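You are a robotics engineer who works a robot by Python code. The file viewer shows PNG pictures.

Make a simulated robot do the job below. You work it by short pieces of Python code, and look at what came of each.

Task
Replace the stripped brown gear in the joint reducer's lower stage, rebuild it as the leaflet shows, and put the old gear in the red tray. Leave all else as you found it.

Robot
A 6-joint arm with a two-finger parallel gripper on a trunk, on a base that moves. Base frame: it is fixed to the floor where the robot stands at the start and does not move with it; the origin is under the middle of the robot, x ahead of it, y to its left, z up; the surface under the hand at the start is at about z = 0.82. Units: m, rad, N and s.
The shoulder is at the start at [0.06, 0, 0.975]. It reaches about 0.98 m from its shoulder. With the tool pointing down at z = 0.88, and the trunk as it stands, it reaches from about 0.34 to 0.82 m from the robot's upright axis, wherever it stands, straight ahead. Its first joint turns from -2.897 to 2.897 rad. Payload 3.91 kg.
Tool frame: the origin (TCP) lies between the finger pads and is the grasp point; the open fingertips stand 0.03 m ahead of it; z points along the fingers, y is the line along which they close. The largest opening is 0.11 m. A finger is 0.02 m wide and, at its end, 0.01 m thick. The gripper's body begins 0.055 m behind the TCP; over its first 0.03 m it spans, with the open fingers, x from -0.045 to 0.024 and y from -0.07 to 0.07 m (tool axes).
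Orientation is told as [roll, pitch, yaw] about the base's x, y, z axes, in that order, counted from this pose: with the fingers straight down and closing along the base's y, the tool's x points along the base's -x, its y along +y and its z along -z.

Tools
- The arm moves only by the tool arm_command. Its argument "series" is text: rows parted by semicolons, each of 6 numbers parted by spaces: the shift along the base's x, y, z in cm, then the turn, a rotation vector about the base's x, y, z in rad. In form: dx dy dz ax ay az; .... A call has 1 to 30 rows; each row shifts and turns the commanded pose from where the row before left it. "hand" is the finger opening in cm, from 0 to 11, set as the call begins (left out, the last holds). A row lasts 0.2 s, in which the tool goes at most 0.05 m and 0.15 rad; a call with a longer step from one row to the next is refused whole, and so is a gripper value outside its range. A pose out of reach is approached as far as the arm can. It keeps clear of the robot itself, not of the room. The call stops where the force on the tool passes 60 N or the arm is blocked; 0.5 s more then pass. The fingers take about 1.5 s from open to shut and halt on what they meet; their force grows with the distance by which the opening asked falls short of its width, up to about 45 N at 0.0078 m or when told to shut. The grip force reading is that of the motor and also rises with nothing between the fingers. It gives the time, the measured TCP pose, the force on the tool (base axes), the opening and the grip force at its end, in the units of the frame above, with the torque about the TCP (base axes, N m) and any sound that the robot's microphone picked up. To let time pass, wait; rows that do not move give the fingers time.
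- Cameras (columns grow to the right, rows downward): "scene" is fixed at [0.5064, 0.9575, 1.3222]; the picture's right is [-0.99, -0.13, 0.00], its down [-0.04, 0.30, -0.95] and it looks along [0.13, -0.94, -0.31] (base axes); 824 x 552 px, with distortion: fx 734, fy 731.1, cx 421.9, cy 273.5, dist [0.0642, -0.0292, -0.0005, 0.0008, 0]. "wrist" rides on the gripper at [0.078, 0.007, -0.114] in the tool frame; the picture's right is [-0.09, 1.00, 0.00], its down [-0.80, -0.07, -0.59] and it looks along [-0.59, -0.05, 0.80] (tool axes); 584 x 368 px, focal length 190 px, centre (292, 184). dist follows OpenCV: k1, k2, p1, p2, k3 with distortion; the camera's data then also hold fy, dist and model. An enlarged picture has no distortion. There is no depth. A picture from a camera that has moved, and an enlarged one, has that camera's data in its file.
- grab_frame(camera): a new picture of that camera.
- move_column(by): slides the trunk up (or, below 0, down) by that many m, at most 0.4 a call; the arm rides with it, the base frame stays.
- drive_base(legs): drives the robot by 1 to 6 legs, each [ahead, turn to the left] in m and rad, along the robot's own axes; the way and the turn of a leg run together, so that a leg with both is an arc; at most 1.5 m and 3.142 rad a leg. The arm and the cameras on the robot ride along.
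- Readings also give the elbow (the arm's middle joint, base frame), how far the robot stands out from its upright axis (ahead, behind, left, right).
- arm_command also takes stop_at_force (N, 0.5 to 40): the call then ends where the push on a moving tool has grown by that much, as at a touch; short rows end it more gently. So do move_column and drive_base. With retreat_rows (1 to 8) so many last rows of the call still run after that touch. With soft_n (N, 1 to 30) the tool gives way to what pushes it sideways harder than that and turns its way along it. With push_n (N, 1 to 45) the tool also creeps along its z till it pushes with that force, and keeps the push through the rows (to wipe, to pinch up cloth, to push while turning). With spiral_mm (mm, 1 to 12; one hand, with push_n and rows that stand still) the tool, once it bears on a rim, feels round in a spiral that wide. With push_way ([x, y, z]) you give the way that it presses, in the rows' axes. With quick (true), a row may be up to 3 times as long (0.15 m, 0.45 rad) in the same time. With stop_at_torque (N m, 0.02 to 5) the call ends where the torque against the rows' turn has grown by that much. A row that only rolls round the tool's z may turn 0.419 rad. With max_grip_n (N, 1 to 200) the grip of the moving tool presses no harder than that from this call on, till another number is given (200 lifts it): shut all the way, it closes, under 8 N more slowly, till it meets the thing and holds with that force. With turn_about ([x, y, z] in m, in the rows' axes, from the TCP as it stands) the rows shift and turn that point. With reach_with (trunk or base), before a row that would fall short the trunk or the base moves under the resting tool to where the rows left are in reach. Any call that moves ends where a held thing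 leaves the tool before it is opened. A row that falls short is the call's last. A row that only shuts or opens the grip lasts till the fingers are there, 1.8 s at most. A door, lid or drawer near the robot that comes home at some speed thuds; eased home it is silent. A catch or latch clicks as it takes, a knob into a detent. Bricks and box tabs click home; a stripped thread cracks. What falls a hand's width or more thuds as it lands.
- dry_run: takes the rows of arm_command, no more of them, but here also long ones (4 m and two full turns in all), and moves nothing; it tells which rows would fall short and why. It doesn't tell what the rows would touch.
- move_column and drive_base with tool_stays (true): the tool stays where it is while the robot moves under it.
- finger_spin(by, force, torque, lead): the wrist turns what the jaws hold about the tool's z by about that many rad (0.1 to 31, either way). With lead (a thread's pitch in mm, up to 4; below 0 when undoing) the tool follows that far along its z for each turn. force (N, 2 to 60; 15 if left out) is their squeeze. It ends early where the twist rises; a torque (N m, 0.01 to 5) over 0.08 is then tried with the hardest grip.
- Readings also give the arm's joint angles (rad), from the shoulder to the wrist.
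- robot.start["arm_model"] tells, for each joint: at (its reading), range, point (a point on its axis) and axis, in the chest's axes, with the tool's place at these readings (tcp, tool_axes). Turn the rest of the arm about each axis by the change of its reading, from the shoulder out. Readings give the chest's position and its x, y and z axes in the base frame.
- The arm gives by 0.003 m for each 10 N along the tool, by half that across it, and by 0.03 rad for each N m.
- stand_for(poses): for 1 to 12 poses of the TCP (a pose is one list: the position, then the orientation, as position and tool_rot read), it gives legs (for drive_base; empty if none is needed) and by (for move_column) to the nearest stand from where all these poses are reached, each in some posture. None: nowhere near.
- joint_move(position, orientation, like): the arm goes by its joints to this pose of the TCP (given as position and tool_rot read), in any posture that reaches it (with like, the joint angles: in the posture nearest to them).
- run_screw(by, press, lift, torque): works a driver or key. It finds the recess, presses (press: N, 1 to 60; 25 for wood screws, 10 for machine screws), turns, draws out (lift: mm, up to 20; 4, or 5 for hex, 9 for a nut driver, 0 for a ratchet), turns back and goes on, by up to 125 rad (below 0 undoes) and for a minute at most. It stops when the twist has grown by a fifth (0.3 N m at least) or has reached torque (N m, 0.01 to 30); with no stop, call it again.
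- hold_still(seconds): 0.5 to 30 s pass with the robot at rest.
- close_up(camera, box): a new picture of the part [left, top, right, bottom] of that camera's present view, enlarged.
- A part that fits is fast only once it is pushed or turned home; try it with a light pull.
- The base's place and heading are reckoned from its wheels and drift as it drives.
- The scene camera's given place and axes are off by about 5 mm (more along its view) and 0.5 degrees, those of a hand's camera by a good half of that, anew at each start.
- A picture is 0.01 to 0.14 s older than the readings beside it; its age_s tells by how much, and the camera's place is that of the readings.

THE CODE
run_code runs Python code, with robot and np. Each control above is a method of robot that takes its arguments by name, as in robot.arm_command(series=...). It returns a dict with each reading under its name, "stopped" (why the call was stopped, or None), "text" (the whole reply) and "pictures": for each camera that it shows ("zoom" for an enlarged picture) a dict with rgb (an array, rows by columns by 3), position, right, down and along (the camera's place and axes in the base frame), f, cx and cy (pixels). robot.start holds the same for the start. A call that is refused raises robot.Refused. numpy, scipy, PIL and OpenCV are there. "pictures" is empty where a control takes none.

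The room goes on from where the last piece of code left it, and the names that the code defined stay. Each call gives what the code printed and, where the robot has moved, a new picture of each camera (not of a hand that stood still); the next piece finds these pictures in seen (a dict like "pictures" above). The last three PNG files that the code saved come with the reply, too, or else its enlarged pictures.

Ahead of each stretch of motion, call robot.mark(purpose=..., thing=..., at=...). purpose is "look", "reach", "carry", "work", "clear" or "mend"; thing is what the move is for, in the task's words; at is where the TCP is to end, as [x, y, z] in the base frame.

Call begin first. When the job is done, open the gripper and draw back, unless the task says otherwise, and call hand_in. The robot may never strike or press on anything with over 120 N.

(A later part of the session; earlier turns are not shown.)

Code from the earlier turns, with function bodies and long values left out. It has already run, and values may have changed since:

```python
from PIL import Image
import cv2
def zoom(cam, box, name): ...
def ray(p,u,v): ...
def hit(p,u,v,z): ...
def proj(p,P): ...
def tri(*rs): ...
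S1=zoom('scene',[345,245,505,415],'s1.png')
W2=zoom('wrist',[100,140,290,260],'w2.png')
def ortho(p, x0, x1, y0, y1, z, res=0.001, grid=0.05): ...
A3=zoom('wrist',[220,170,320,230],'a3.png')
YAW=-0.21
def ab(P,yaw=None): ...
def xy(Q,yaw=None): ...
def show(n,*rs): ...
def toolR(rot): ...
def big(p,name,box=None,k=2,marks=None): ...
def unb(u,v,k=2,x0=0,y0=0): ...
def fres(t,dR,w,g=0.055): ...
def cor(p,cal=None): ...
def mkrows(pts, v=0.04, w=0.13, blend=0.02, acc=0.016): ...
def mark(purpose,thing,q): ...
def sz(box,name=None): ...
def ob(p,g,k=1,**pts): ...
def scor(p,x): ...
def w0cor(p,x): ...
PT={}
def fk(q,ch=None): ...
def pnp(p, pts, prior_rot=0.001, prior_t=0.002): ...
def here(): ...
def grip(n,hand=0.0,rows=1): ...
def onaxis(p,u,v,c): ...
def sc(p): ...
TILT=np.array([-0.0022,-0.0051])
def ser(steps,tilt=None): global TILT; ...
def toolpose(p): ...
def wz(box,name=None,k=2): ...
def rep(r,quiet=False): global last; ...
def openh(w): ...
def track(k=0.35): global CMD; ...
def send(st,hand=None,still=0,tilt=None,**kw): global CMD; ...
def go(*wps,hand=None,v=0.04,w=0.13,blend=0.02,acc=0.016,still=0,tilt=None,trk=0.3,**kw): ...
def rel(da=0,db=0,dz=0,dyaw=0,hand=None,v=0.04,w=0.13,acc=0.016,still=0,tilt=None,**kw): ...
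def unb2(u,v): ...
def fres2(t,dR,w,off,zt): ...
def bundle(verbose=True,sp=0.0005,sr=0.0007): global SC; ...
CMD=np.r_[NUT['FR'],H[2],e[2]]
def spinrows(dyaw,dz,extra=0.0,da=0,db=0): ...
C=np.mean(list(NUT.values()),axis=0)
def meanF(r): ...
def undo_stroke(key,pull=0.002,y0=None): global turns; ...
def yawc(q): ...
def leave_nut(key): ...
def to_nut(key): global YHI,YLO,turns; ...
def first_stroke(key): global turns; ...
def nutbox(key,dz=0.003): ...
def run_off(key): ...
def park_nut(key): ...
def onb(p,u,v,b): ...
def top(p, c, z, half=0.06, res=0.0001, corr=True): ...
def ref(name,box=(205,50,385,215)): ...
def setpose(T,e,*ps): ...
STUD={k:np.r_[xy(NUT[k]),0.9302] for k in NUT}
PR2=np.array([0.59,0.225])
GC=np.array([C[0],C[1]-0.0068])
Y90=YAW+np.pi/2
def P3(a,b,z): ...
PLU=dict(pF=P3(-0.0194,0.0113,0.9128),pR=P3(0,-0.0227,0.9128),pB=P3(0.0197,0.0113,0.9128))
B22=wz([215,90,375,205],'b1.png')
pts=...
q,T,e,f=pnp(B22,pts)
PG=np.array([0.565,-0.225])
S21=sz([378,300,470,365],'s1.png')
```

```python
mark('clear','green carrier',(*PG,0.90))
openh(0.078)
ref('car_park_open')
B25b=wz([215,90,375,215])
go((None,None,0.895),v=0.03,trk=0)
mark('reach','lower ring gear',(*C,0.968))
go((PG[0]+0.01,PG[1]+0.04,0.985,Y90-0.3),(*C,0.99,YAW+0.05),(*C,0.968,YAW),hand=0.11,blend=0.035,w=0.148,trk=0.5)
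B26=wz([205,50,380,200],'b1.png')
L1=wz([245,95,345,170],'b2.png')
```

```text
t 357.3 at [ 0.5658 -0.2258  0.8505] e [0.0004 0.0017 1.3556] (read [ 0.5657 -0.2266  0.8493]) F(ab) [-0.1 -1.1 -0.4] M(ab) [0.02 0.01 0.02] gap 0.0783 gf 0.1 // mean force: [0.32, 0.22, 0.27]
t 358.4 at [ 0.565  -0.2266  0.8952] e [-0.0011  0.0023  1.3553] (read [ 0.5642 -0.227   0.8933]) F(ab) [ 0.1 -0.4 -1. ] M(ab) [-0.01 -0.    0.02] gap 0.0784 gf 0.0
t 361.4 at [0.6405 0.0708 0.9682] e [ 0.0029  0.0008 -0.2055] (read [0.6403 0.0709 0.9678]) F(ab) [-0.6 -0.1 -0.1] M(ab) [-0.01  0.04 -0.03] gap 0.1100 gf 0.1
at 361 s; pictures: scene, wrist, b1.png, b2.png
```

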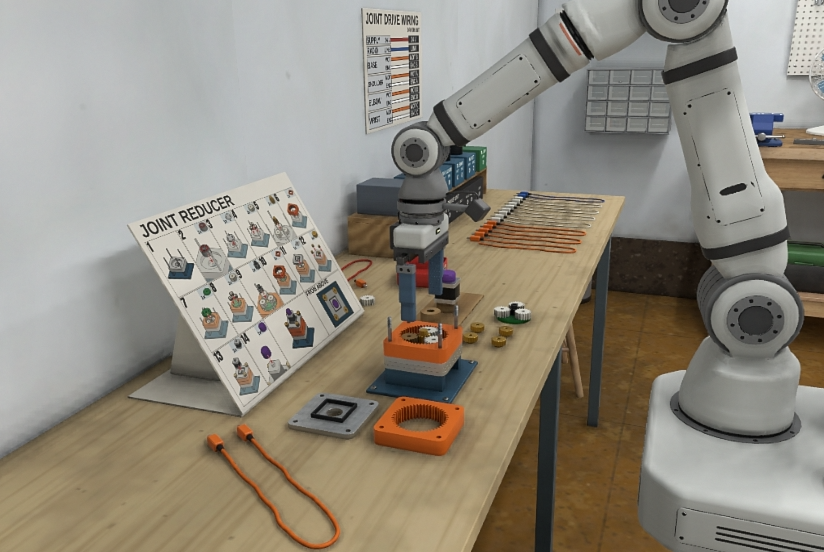

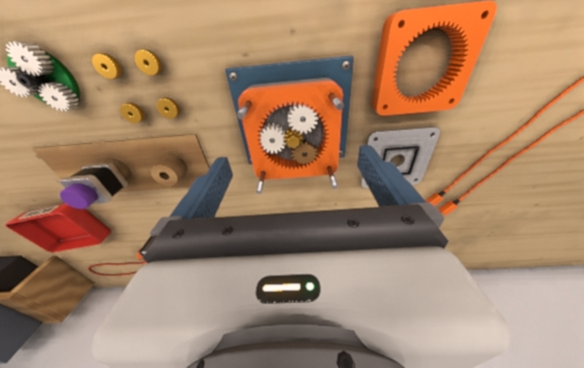

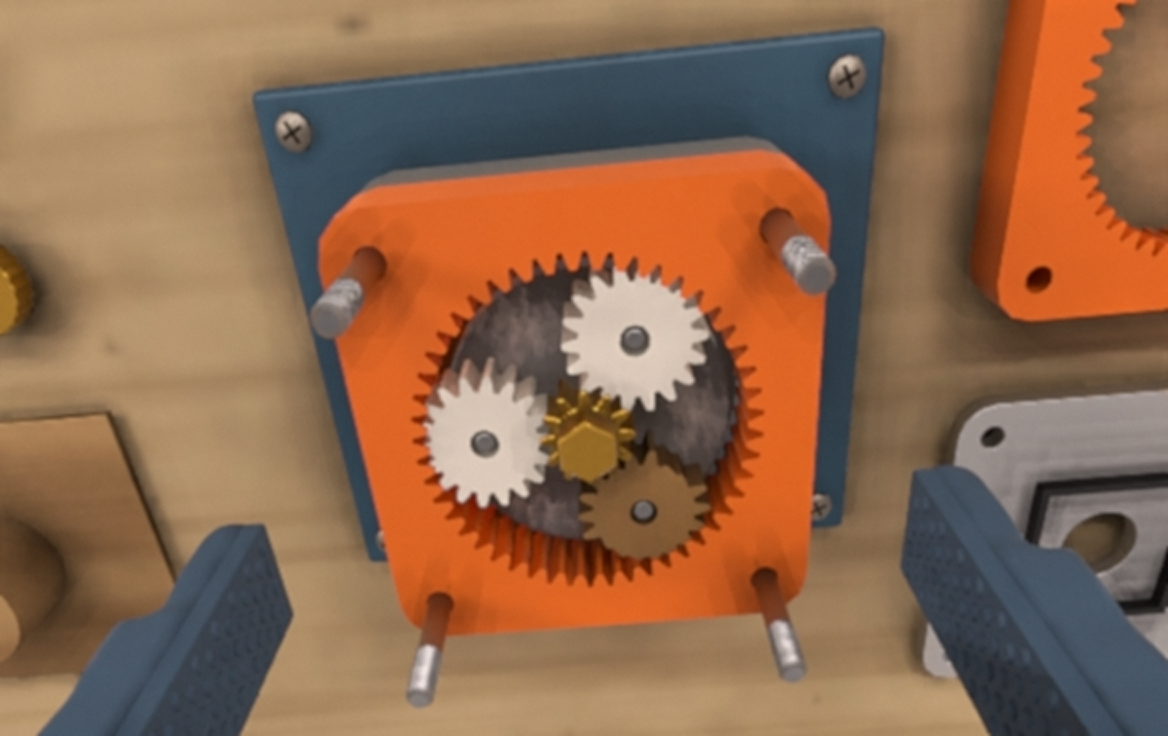

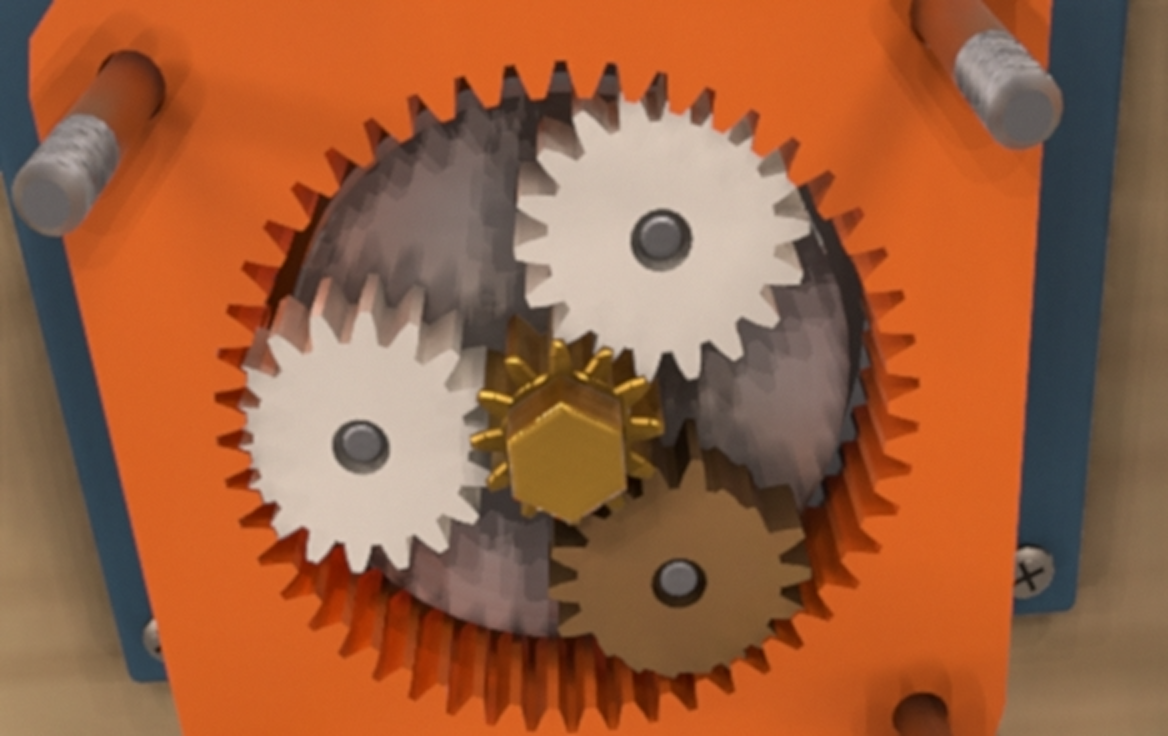

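```python
pts=[(PT['sFR'],unb(293,132)),(PT['sFL'],unb(847,76)),(STUD['FR'],unb(327,323)),(STUD['FL'],unb(818,277)),(STUD['BR'],unb(419,695)),(STUD['BL'],unb(793,670))]
q,T,e,f=pnp(B26,pts);print(T,e,f.round(1),CMD)
setpose(T,e,B26,L1)
p=sc(S21)
for n,w,s_ in [('pF',(661,240),(491,332)),('pR',(361,447),(449,250)),('pB',(679,582),(286,305)),('hex',(566,463),(408,251))]:
    P,er=tri(ray(cor(L1),*unb(*w)),ray(p,*s_));Q=ab(P);print(n,Q,Q[:2]-C,np.hypot(*(Q[:2]-C)).round(4),np.degrees(np.arctan2(Q[1]-C[1],Q[0]-C[0])).round(1),er)
im,f_,g_=top(L1,C,0.899,half=0.02,res=0.00005);Image.fromarray(im).save('o1.png')
mark('reach','lower ring gear',(*C,0.908))
d=np.r_[C,0.908]-T
rel(da=d[0],db=d[1],dz=d[2],dyaw=-0.002,v=0.022)
grip(25)
ref('ring1_in')
mark('carry','lower ring gear',(*C,0.99))
rel(dz=0.024,v=0.004,stop_at_force=12)
ref('ring1_up')
S22=sz([378,295,470,375],'s1.png')
```

```text
[0.6405 0.0712 0.9689] [ 0.0028  0.0008 -0.206 ] [-0.3 -1.  -0.3 -0.2  2.1 -2.  -1.7  0.4  0.4  2.1 -0.4  1.1 -0.1 -0.  -0.5  0.   0.2  0.3] [ 0.6399  0.0713  0.9681 -0.2077]
pF [0.6198 0.0831 0.8918] [-0.0196  0.0113] 0.0226 149.9 [0.0002, 0.0002]
pR [0.6394 0.0492 0.8917] [ 0.0001 -0.0226] 0.0226 -89.8 [0.0002, 0.0002]
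pB [0.6587 0.0831 0.8919] [0.0193 0.0113] 0.0224 30.3 [0.0003, 0.0003]
hex [0.6394 0.0716 0.9003] [ 0.0001 -0.0001] 0.0002 -64.9 [0.0002, 0.0002]
t 362.7 at [0.6389 0.0717 0.9076] e [ 0.0028  0.0026 -0.206 ] (read [0.6383 0.0701 0.9065]) F(ab) [-0.6 -0.1 -0.2] M(ab) [0.02 0.01 0.01] gap 0.1100 gf 0.0
t 363.9 at [0.639  0.0715 0.9073] e [ 0.0017  0.0032 -0.2064] (read [0.6386 0.0702 0.9063]) F(ab) [-0.5  0.2  0.6] M(ab) [-0.    0.01 -0.02] gap 0.0972 gf 22.5 // mean force: [0.0, 0.19, 0.1]
t 365.6 at [0.6383 0.0725 0.9311] e [ 0.002   0.003  -0.2063] (read [0.6382 0.0706 0.93  ]) F(ab) [-1.   0.2 -1.1] M(ab) [-0.02  0.03  0.06] gap 0.0972 gf 21.9
at 366 s; pictures: scene, wrist, o1.png, s1.png
```

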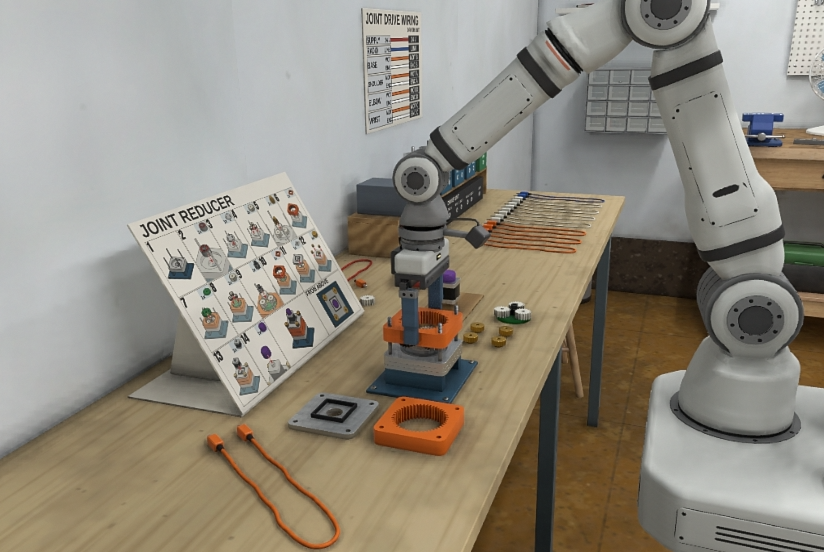

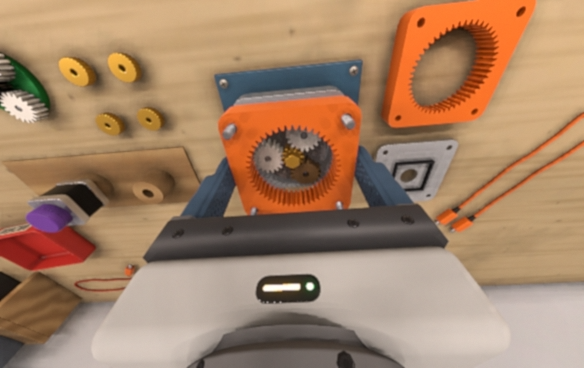

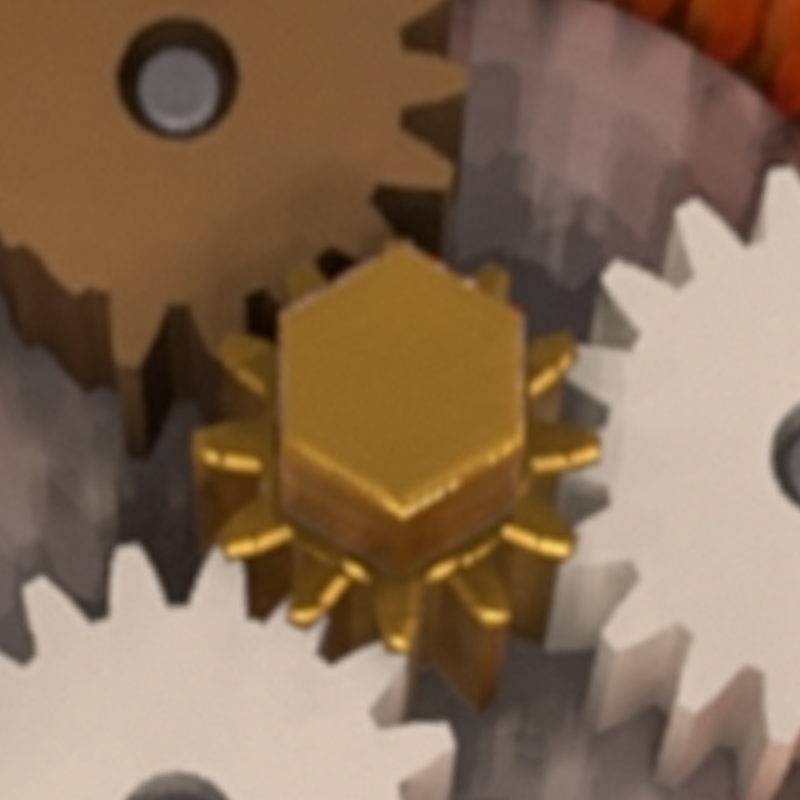

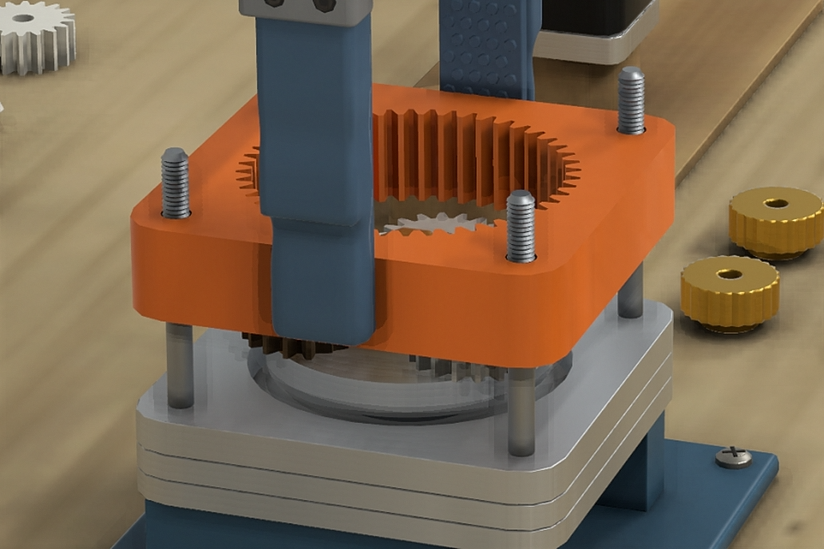

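```python
mark('carry','lower ring gear',(*PR2,0.877))
rel(dz=0.038,v=0.008)
ref('ring1_top')
go((None,None,1.0),(0.591,0.225,0.99,-0.212),(0.591,0.225,0.886),blend=0.025,v=0.035,acc=0.012)
rel(dz=-0.014,v=0.002,stop_at_force=4)
ref('ring1_park')
S23=sz([365,370,475,460],'s1.png')
```

```text
t 367.0 at [0.6385 0.0728 0.9702] e [ 0.0021  0.0011 -0.2059] (read [0.6379 0.0716 0.9692]) F(ab) [ 0.8  0.6 -1.3] M(ab) [-0.01 -0.    0.02] gap 0.0972 gf 21.9
t 369.4 at [0.5893 0.2252 0.8856] e [-0.0005  0.0026 -0.2149] (read [0.5899 0.2252 0.8839]) F(ab) [ 0.  -0.5 -1.3] M(ab) [ 0.   -0.02  0.01] gap 0.0972 gf 21.9
t 371.3 at [0.5908 0.2253 0.876 ] e [ 0.0017  0.0016 -0.2159] (read [0.5906 0.2244 0.8747]) F(ab) [-0.3 -0.3 -0.9] M(ab) [ 0.03  0.03 -0.01] gap 0.0972 gf 22.1 STOP: stopped in row 7: the force on the tool changed by as much as was asked; the commanded pose now lies on the ro
at 371 s; pictures: scene, wrist, s1.png
```

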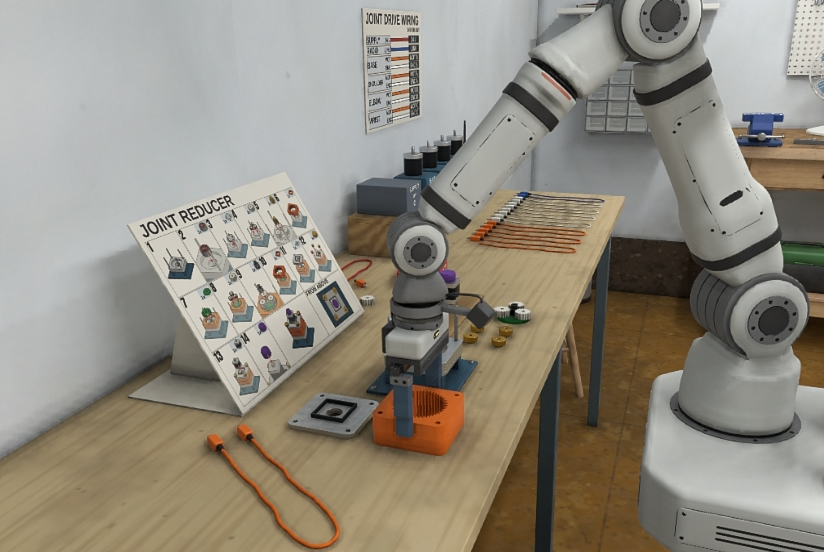

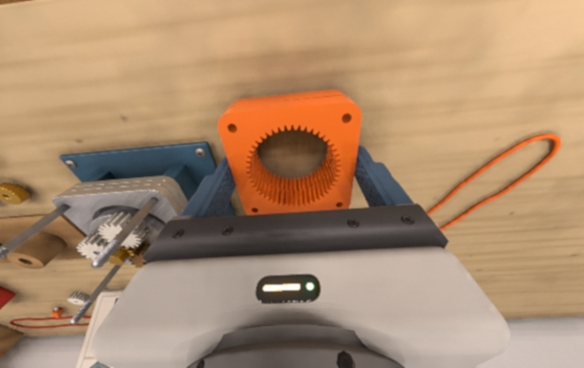

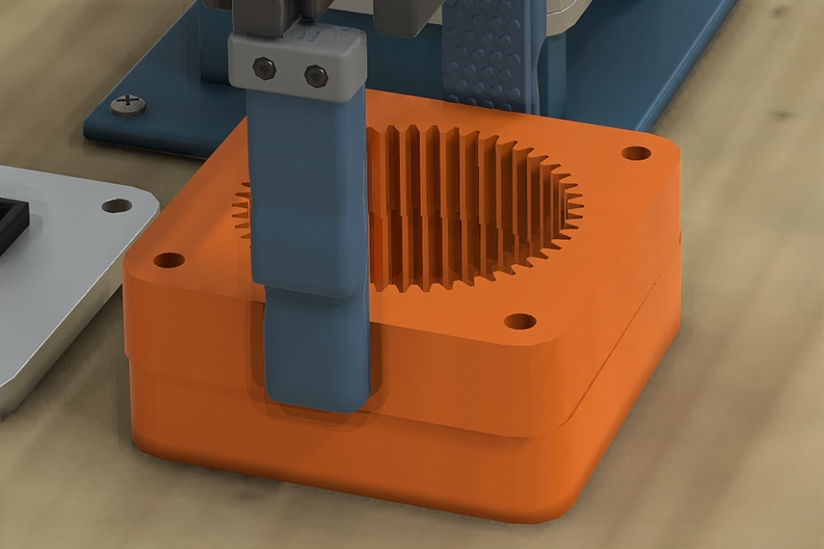

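```python
mark('clear','lower ring gear',(*PR2,0.92))
openh(0.11)
ref('ring1_park_open')
go((None,None,0.915),v=0.03,trk=0)
PIN=C+np.array([0.0194,0.0113]);Y30=YAW+np.radians(30)
mark('reach','stripped brown gear',(*PIN,0.9125))
go((None,None,0.995,YAW+0.1),(*PIN,0.995,Y30),(*PIN,0.935,Y30),hand=0.042,blend=0.03,trk=0.5)
B27=wz([215,70,375,200],'b1.png')
S24=sz([378,305,470,370],'s1.png')
```

```text
t 372.1 at [0.5903 0.225  0.8756] e [ 0.0011  0.0027 -0.2158] (read [0.5906 0.2244 0.8744]) F(ab) [-0.3 -0.8 -0.1] M(ab) [ 0.03 -0.    0.03] gap 0.1100 gf 0.0 // mean force: [-0.18, -0.03, 0.17]
t 373.1 at [0.591  0.2247 0.9147] e [ 0.0027  0.0027 -0.2151] (read [0.5908 0.2239 0.9136]) F(ab) [-0.6  0.2  0.1] M(ab) [-0.03  0.03  0.02] gap 0.1100 gf 0.1
t 375.6 at [0.6573 0.0849 0.9334] e [0.0033 0.0005 0.3136] (read [0.658  0.084  0.9319]) F(ab) [-0.3 -0.5 -0.5] M(ab) [-0.01 -0.   -0.01] gap 0.0550 gf 0.0
at 376 s; pictures: scene, wrist, b1.png, s1.png
```

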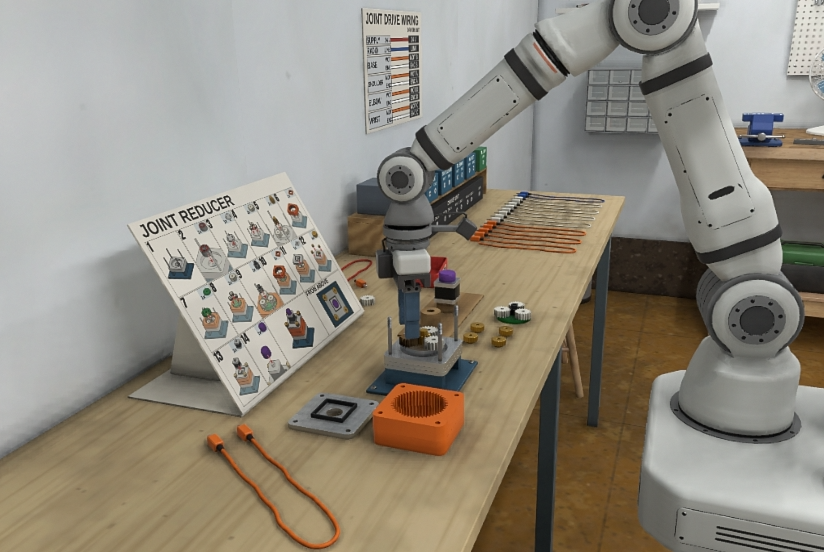

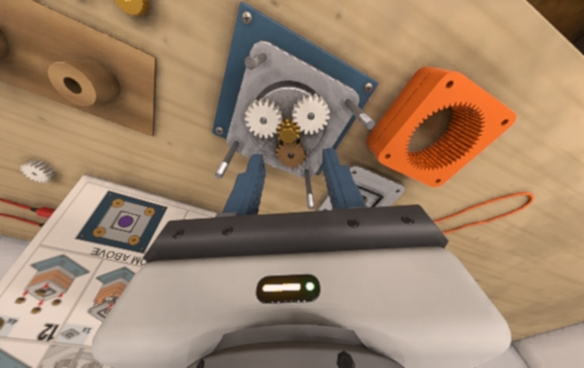

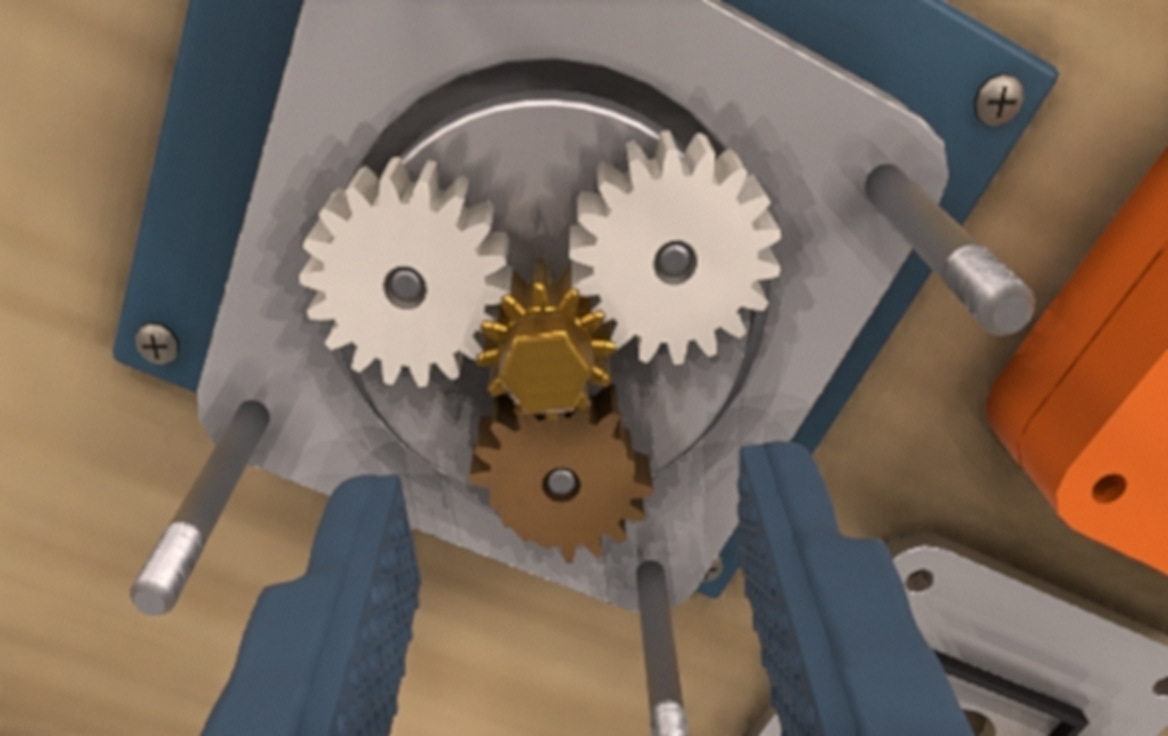

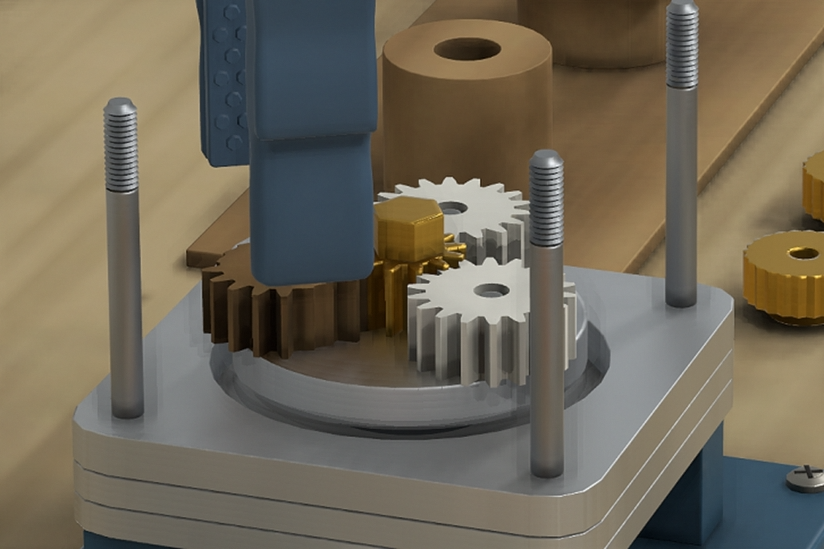

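```python
PLL=dict(pF=P3(-0.0195,0.0113,0.8918),pR=P3(0,-0.0226,0.8918),pB=P3(0.0194,0.0113,0.8918))
pts=[(PLL['pR'],unb(405,287)),(PLL['pF'],unb(675,261)),(PLL['pB'],unb(561,484)),(PT['sBR'],unb(156,344)),(PT['sFL'],unb(1001,101)),(STUD['FL'],unb(1008,311)),(STUD['BR'],unb(152,598))]
q,T,e,f=pnp(B27,pts);print(T,e,f.round(1),CMD)
d=np.r_[PIN,0.9135]-T;print(d)
rel(da=d[0],db=d[1],dz=d[2],v=0.008,hand=0.040)
B28=wz([235,95,355,190],'b1.png')
S25=sz([378,305,470,370],'s1.png')
```

```text
[0.6579 0.0846 0.9332] [0.0031 0.0005 0.3136] [ 0.3 -0.1  0.2  1.1  0.8 -0.6  0.1 -0.  -0.9 -0.5  0.1  0.  -0.7 -0.  -0.2 -0.   0.   0.3 -0.2 -0.1] [0.658  0.084  0.9342 0.3136]
[ 0.0008 -0.0016 -0.0197]
t 376.9 at [0.6595 0.0823 0.913 ] e [0.003  0.0005 0.3126] (read [0.6594 0.0821 0.9135]) F(ab) [ 0.   0.  -0.2] M(ab) [-0.02  0.02 -0.01] gap 0.0402 gf 0.1
at 377 s; pictures: scene, wrist, b1.png, s1.png
```

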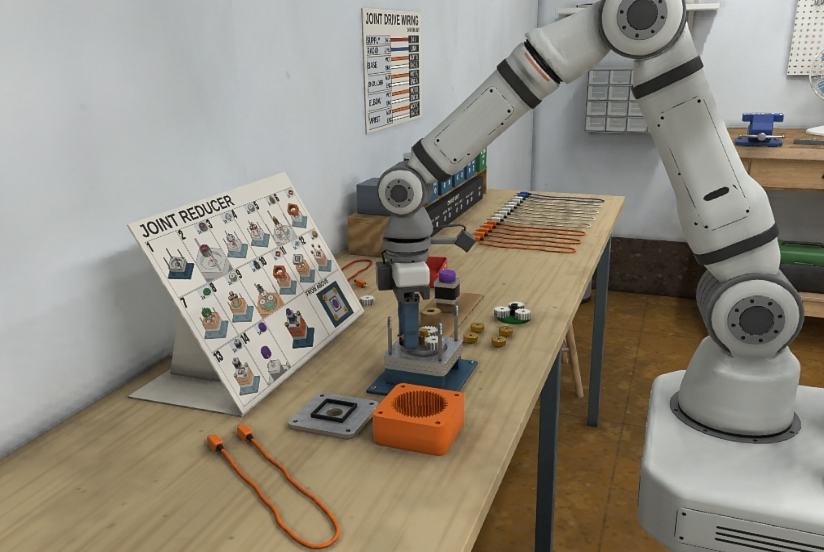

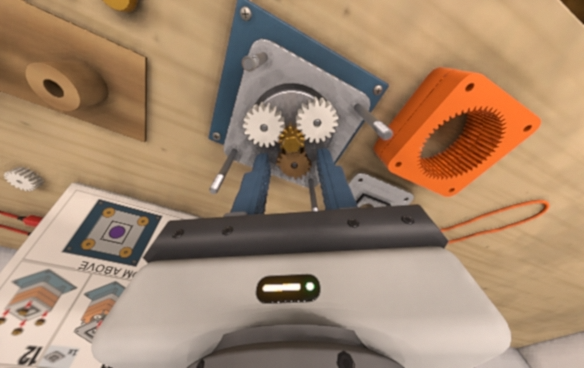

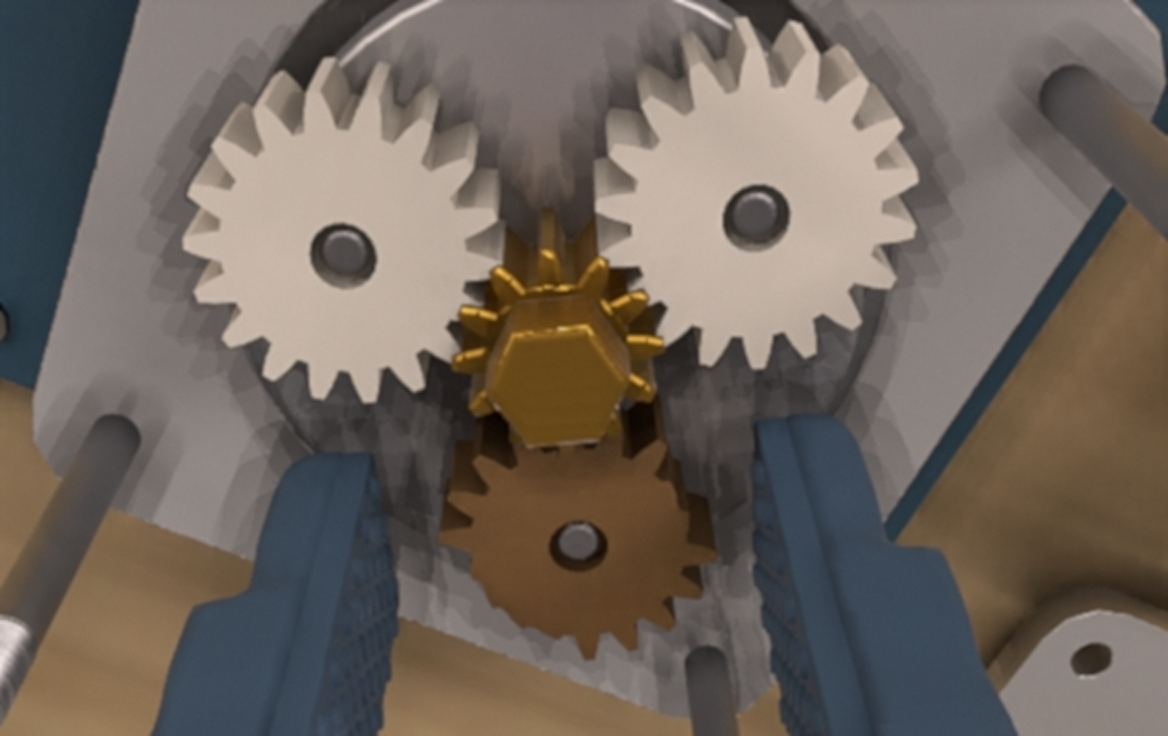

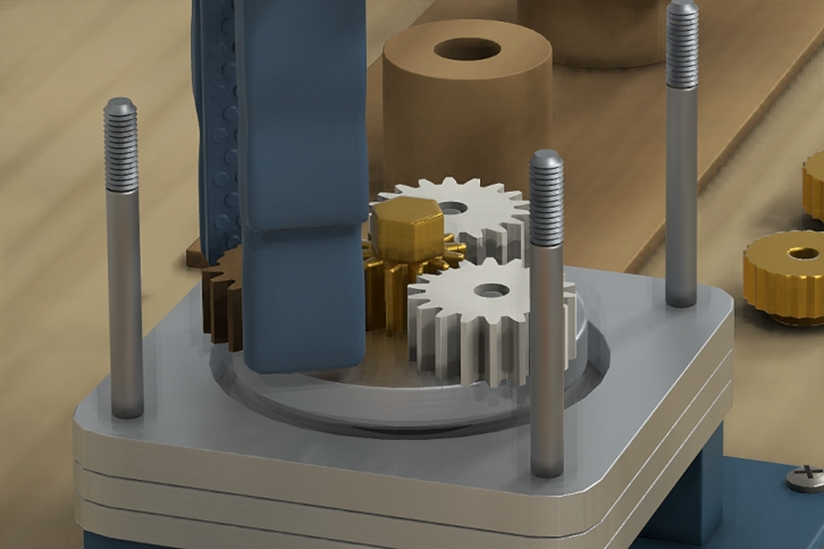

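```python
grip(15)
ref('old_in',(235,95,355,190))
mark('carry','stripped brown gear',(*PIN,0.98))
rel(dz=0.016,v=0.003,stop_at_force=6)
B29=wz([235,95,355,190],'b1.png')
S26=sz([378,305,470,370],'s1.png')
```

```text
t 378.7 at [0.6595 0.0823 0.9136] e [ 0.0025 -0.0003  0.3127] (read [0.6592 0.082  0.9136]) F(ab) [ 0.1 -0.3  0.3] M(ab) [0.03 0.01 0.01] gap 0.0251 gf 13.9 // mean force: [0.21, -0.04, 0.11]
t 380.3 at [0.6605 0.0817 0.9301] e [0.0028 0.0003 0.3139] (read [0.6602 0.0813 0.9304]) F(ab) [-0.1 -0.6 -0.4] M(ab) [-0.01  0.02 -0.03] gap 0.0252 gf 12.9
at 380 s; pictures: scene, wrist, b1.png, s1.png
```

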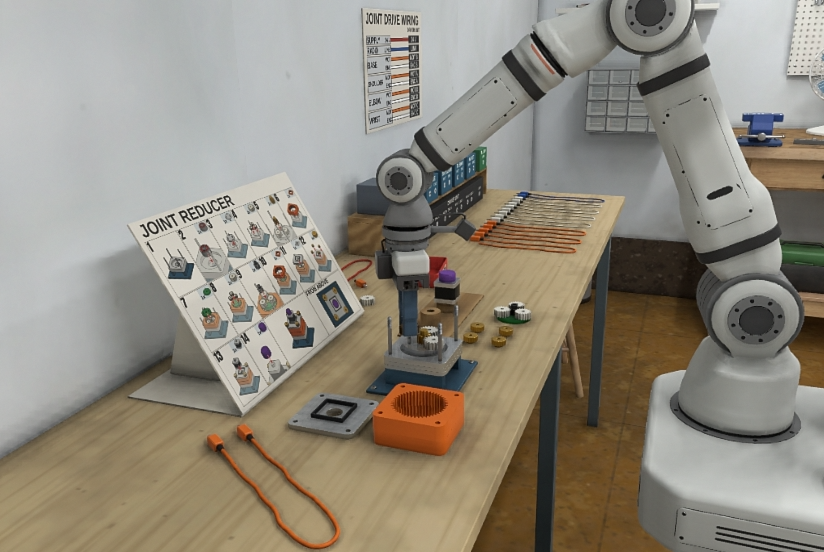

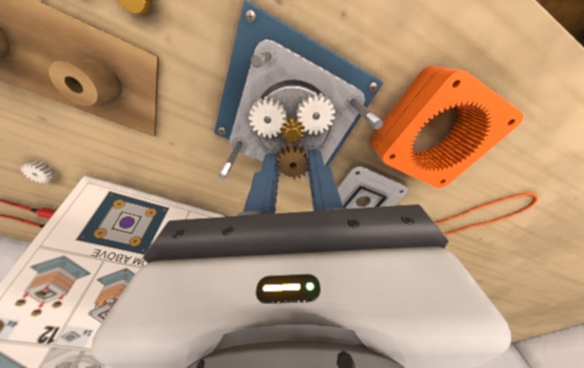

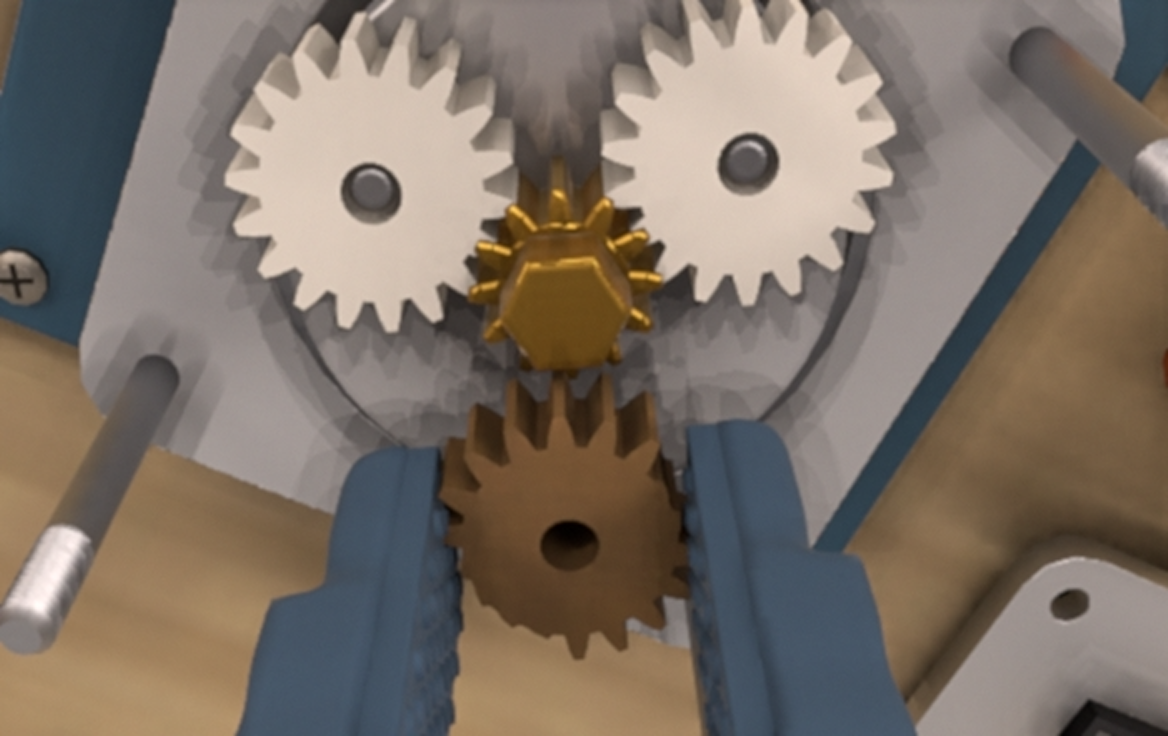

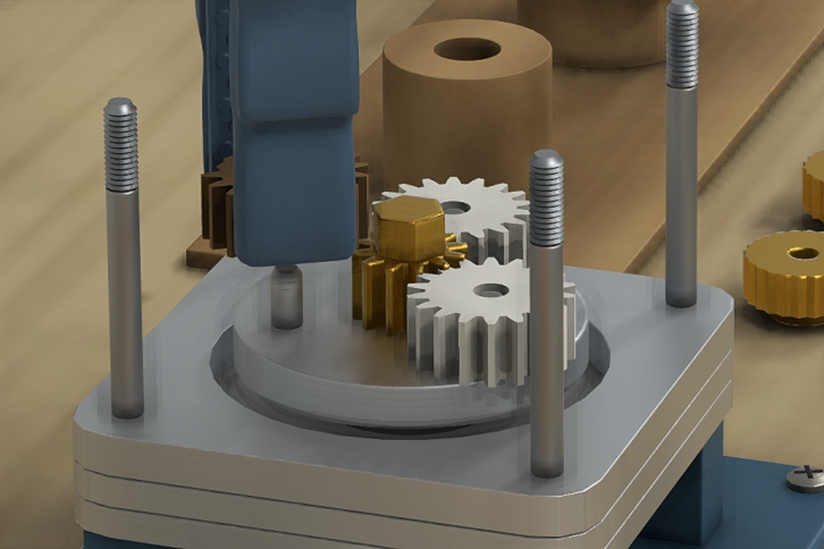

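```python
p=sc(S1)
for s_,w in [((484,40),(55,198)),((358,36),(97,268)),((454,93),(218,177))]:
    P,er=tri(ray(p,*s_),ray(cor(W2),*w));print(ab(P),er)
for s_ in [(322,88),(454,93),(484,40),(358,36)]: print(ab(hit(p,*s_,0.85)))
print(ab(hit(p,385,136,0.82)))
S27=sz([340,280,400,320],'s1.png')
G2=wz([10,150,70,195],'b1.png')
```

```text
[ 0.7691 -0.4541  0.8529] [0.0007, 0.0007]
[ 0.8648 -0.4596  0.8459] [0.0002, 0.0002]
[ 0.7393 -0.3166  0.8537] [0.0086, 0.0086]
[ 0.8404 -0.3279  0.85  ]
[ 0.7549 -0.3445  0.85  ]
[ 0.773 -0.465  0.85 ]
[ 0.8602 -0.4472  0.85  ]
[ 0.7983 -0.3319  0.82  ]
at 380 s; pictures: s1.png, b1.png
```

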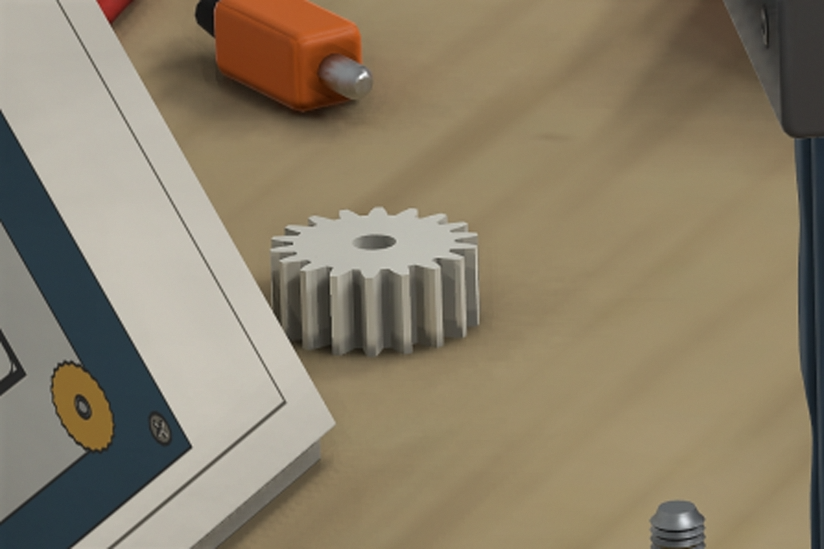

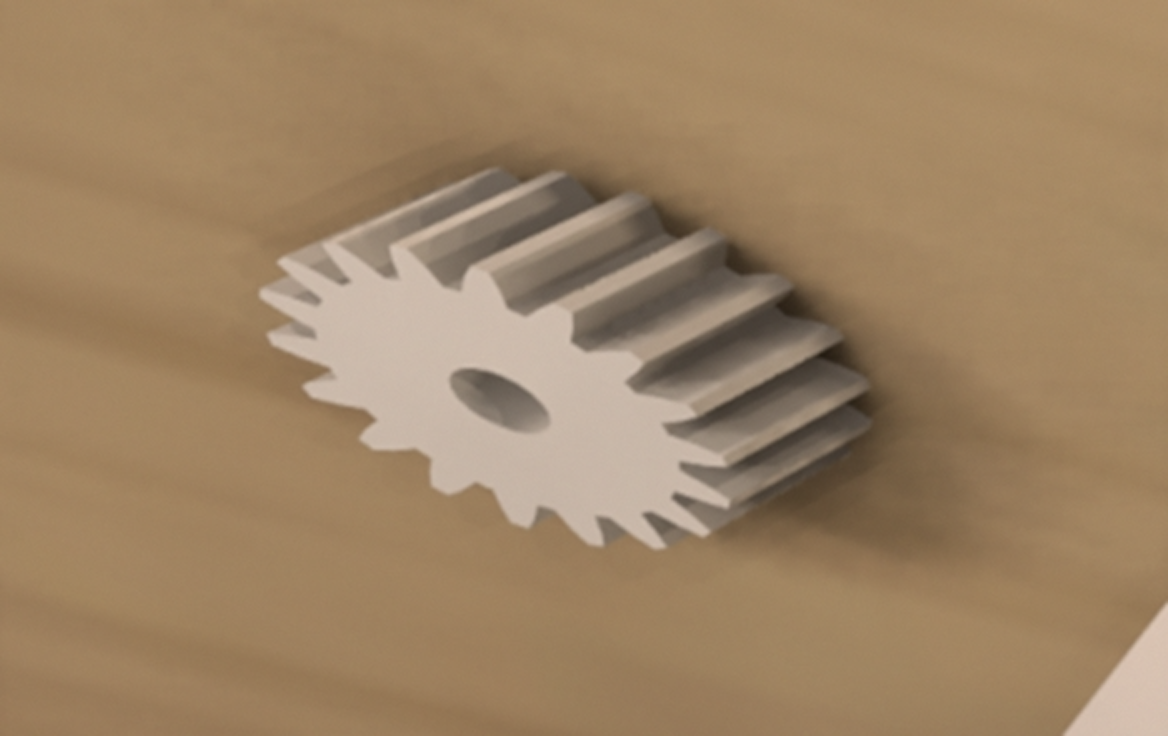

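```python
ob(G2,'w',2,gear=(500,400));ob(S27,'s',gear=(374,241))
P,er=tri(ray(sc(S27),335,425),ray(cor(A3),388,180));print('leaflet corner',ab(P),er)
S0=sc(robot.start['pictures']['scene'])
print('top right',onb(S0,287,172,ab(P)[1]),'bottom left',ab(hit(S0,241,414,P[2])))
P,er=tri(ray(sc(S27),374,241),ray(cor(G2),*unb(500,400)),ray(cor(A3),276,225));print('gear',ab(P),er,ab(hit(cor(G2),*unb(500,400),0.832)))
TR=np.array([0.803,-0.392]);YT=YAW
pts_=[CMD.copy(),np.r_[CMD[:2],0.985,CMD[3]],np.r_[0.76,-0.25,0.985,YT+0.1],np.r_[TR,0.96,YT],np.r_[TR,0.895,YT]]
st=mkrows(pts_,0.045,0.14,0.04,0.016);T0=TILT.copy()
print(len(st),robot.dry_run(series=ser(st)+'; 0 0 -4 0 0 0')['text'])
```

```text
leaflet corner [ 0.8398 -0.1535  0.8258] [0.0006, 0.0006]
top right [ 0.9865 -0.1535  1.0849] bottom left [0.8375 0.2697 0.8258]
gear [ 0.8574 -0.2072  0.8323] [0.0006, 0.0007, 0.0005] [ 0.8576 -0.2066  0.832 ]
16 every row is in reach
at 380 s; pictures: scene, wrist
```

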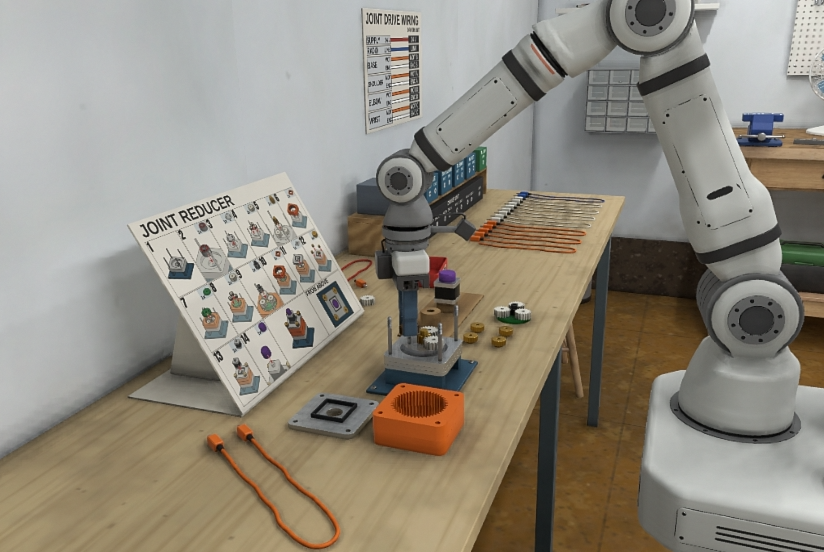

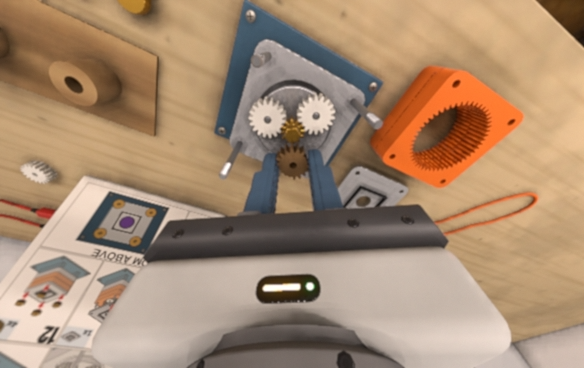

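```python
mark('carry','stripped brown gear',(*TR,0.858))
YT=YAW+0.15
go((None,None,0.99),(0.76,-0.25,0.985,YT+0.1),(*TR,0.96,YT),(*TR,0.895,YT),v=0.045,blend=0.035)
B30=wz([200,80,400,215],'b1.png')
```

```text
t 384.0 at [ 0.8038 -0.3918  0.8957] e [ 0.0013  0.003  -0.0606] (read [ 0.8031 -0.3925  0.8941]) F(ab) [-0.5 -0.1  0.4] M(ab) [ 0.01 -0.03  0.01] gap 0.0252 gf 12.9
at 384 s; pictures: scene, wrist, b1.png
```

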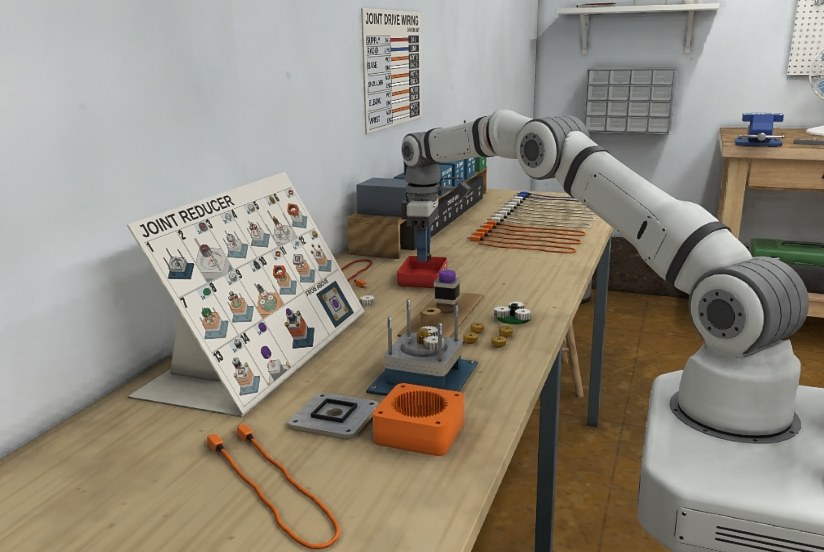

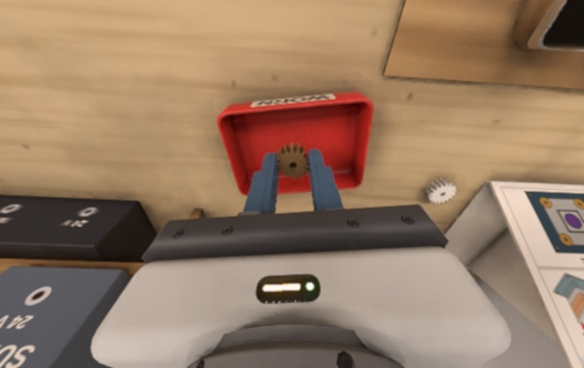

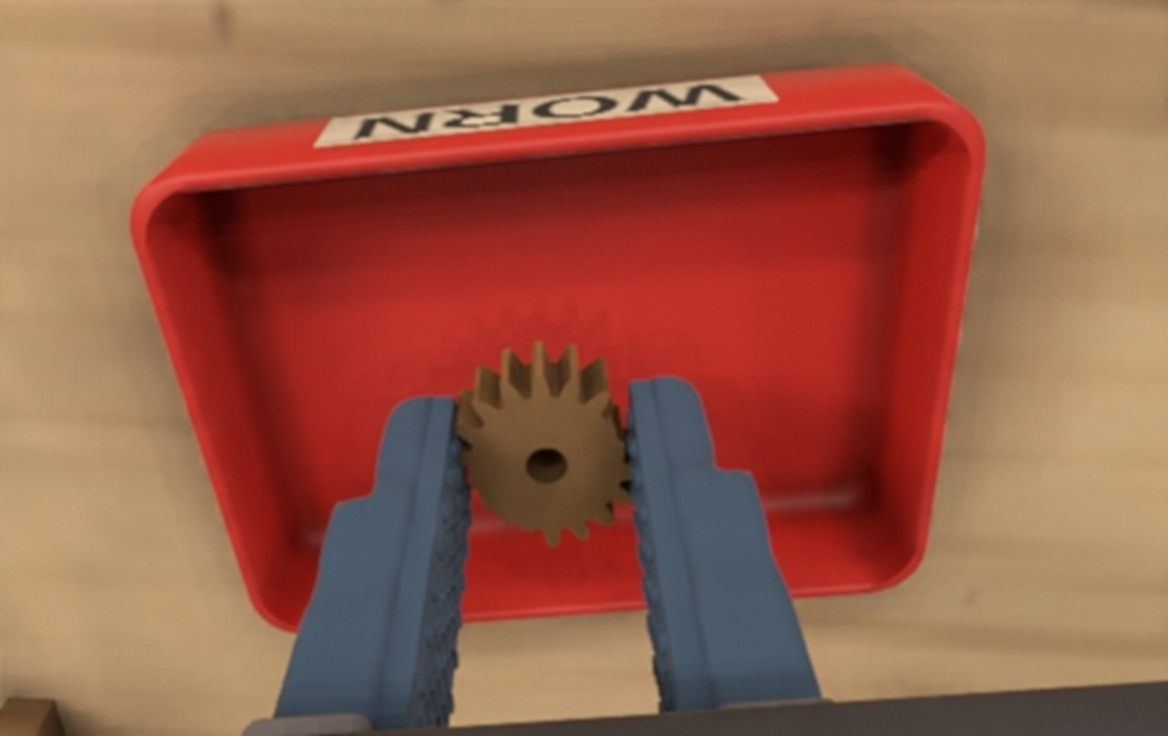

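```python
G3=wz([410,168,470,212],'b2.png')
def phase(p,c,z,N=18,r=0.0138,key=lambda x:x[...,2].astype(float)):
    th=np.radians(np.arange(0,360,1.0));q=cor(p)
    P=np.array([xy(np.array([c[0]+r*np.cos(t),c[1]+r*np.sin(t),z])) for t in th])
    uv=proj(q,P).astype(np.float32)
    val=key(cv2.remap(p['rgb'],uv[:,0][None],uv[:,1][None],cv2.INTER_LINEAR)[0])
    f=np.sum((val-val.mean())*np.exp(1j*N*th));return np.degrees(np.angle(f))/N%(360/N),abs(f)/360
g2=ab(hit(cor(G2),*unb(500,400),0.832))
print('spare phase',phase(G2,g2,0.832))
print('planet phases',[phase(B28,ab(hit(cor(B28),*unb(*w),0.8918)),0.8918) for w in [(343,255),(756,216)]])
rel(dz=-0.030,v=0.015)
rel(dz=-0.014,v=0.002,stop_at_force=3)
mark('clear','stripped brown gear',(*TR,0.91))
openh(0.040)
B31=wz([200,80,400,215],'b1.png')
```

```text
spare phase (np.float64(11.183376723596115), np.float64(20.76050544635262))
planet phases [(np.float64(10.037266330241522), np.float64(22.79745296047857)), (np.float64(9.939431497058875), np.float64(22.701560060375723))]
t 384.7 at [ 0.8043 -0.3919  0.8663] e [ 0.0001  0.0037 -0.0607] (read [ 0.8034 -0.3913  0.8663]) F(ab) [ 0.4 -0.6  0.2] M(ab) [-0.01  0.02  0.03] gap 0.0252 gf 13.0
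t 386.5 at [ 0.8045 -0.3922  0.8578] e [ 0.0002  0.0031 -0.0605] (read [ 0.8049 -0.3922  0.8574]) F(ab) [-0.8 -0.6  0.3] M(ab) [0.05 0.03 0.  ] gap 0.0252 gf 12.7 STOP: stopped in row 7: the force on the tool changed by as much as was asked; the commanded pose now lies on the ro
t 387.1 at [ 0.8029 -0.3932  0.8569] e [ 0.0021  0.0046 -0.0605] (read [ 0.8035 -0.3933  0.8553]) F(ab) [-0.2  0.3  0.6] M(ab) [-0.03  0.03  0.04] gap 0.0398 gf 0.1 // mean force: [0.19, 0.17, 0.39]
at 387 s; pictures: scene, wrist, b2.png, b1.png
```

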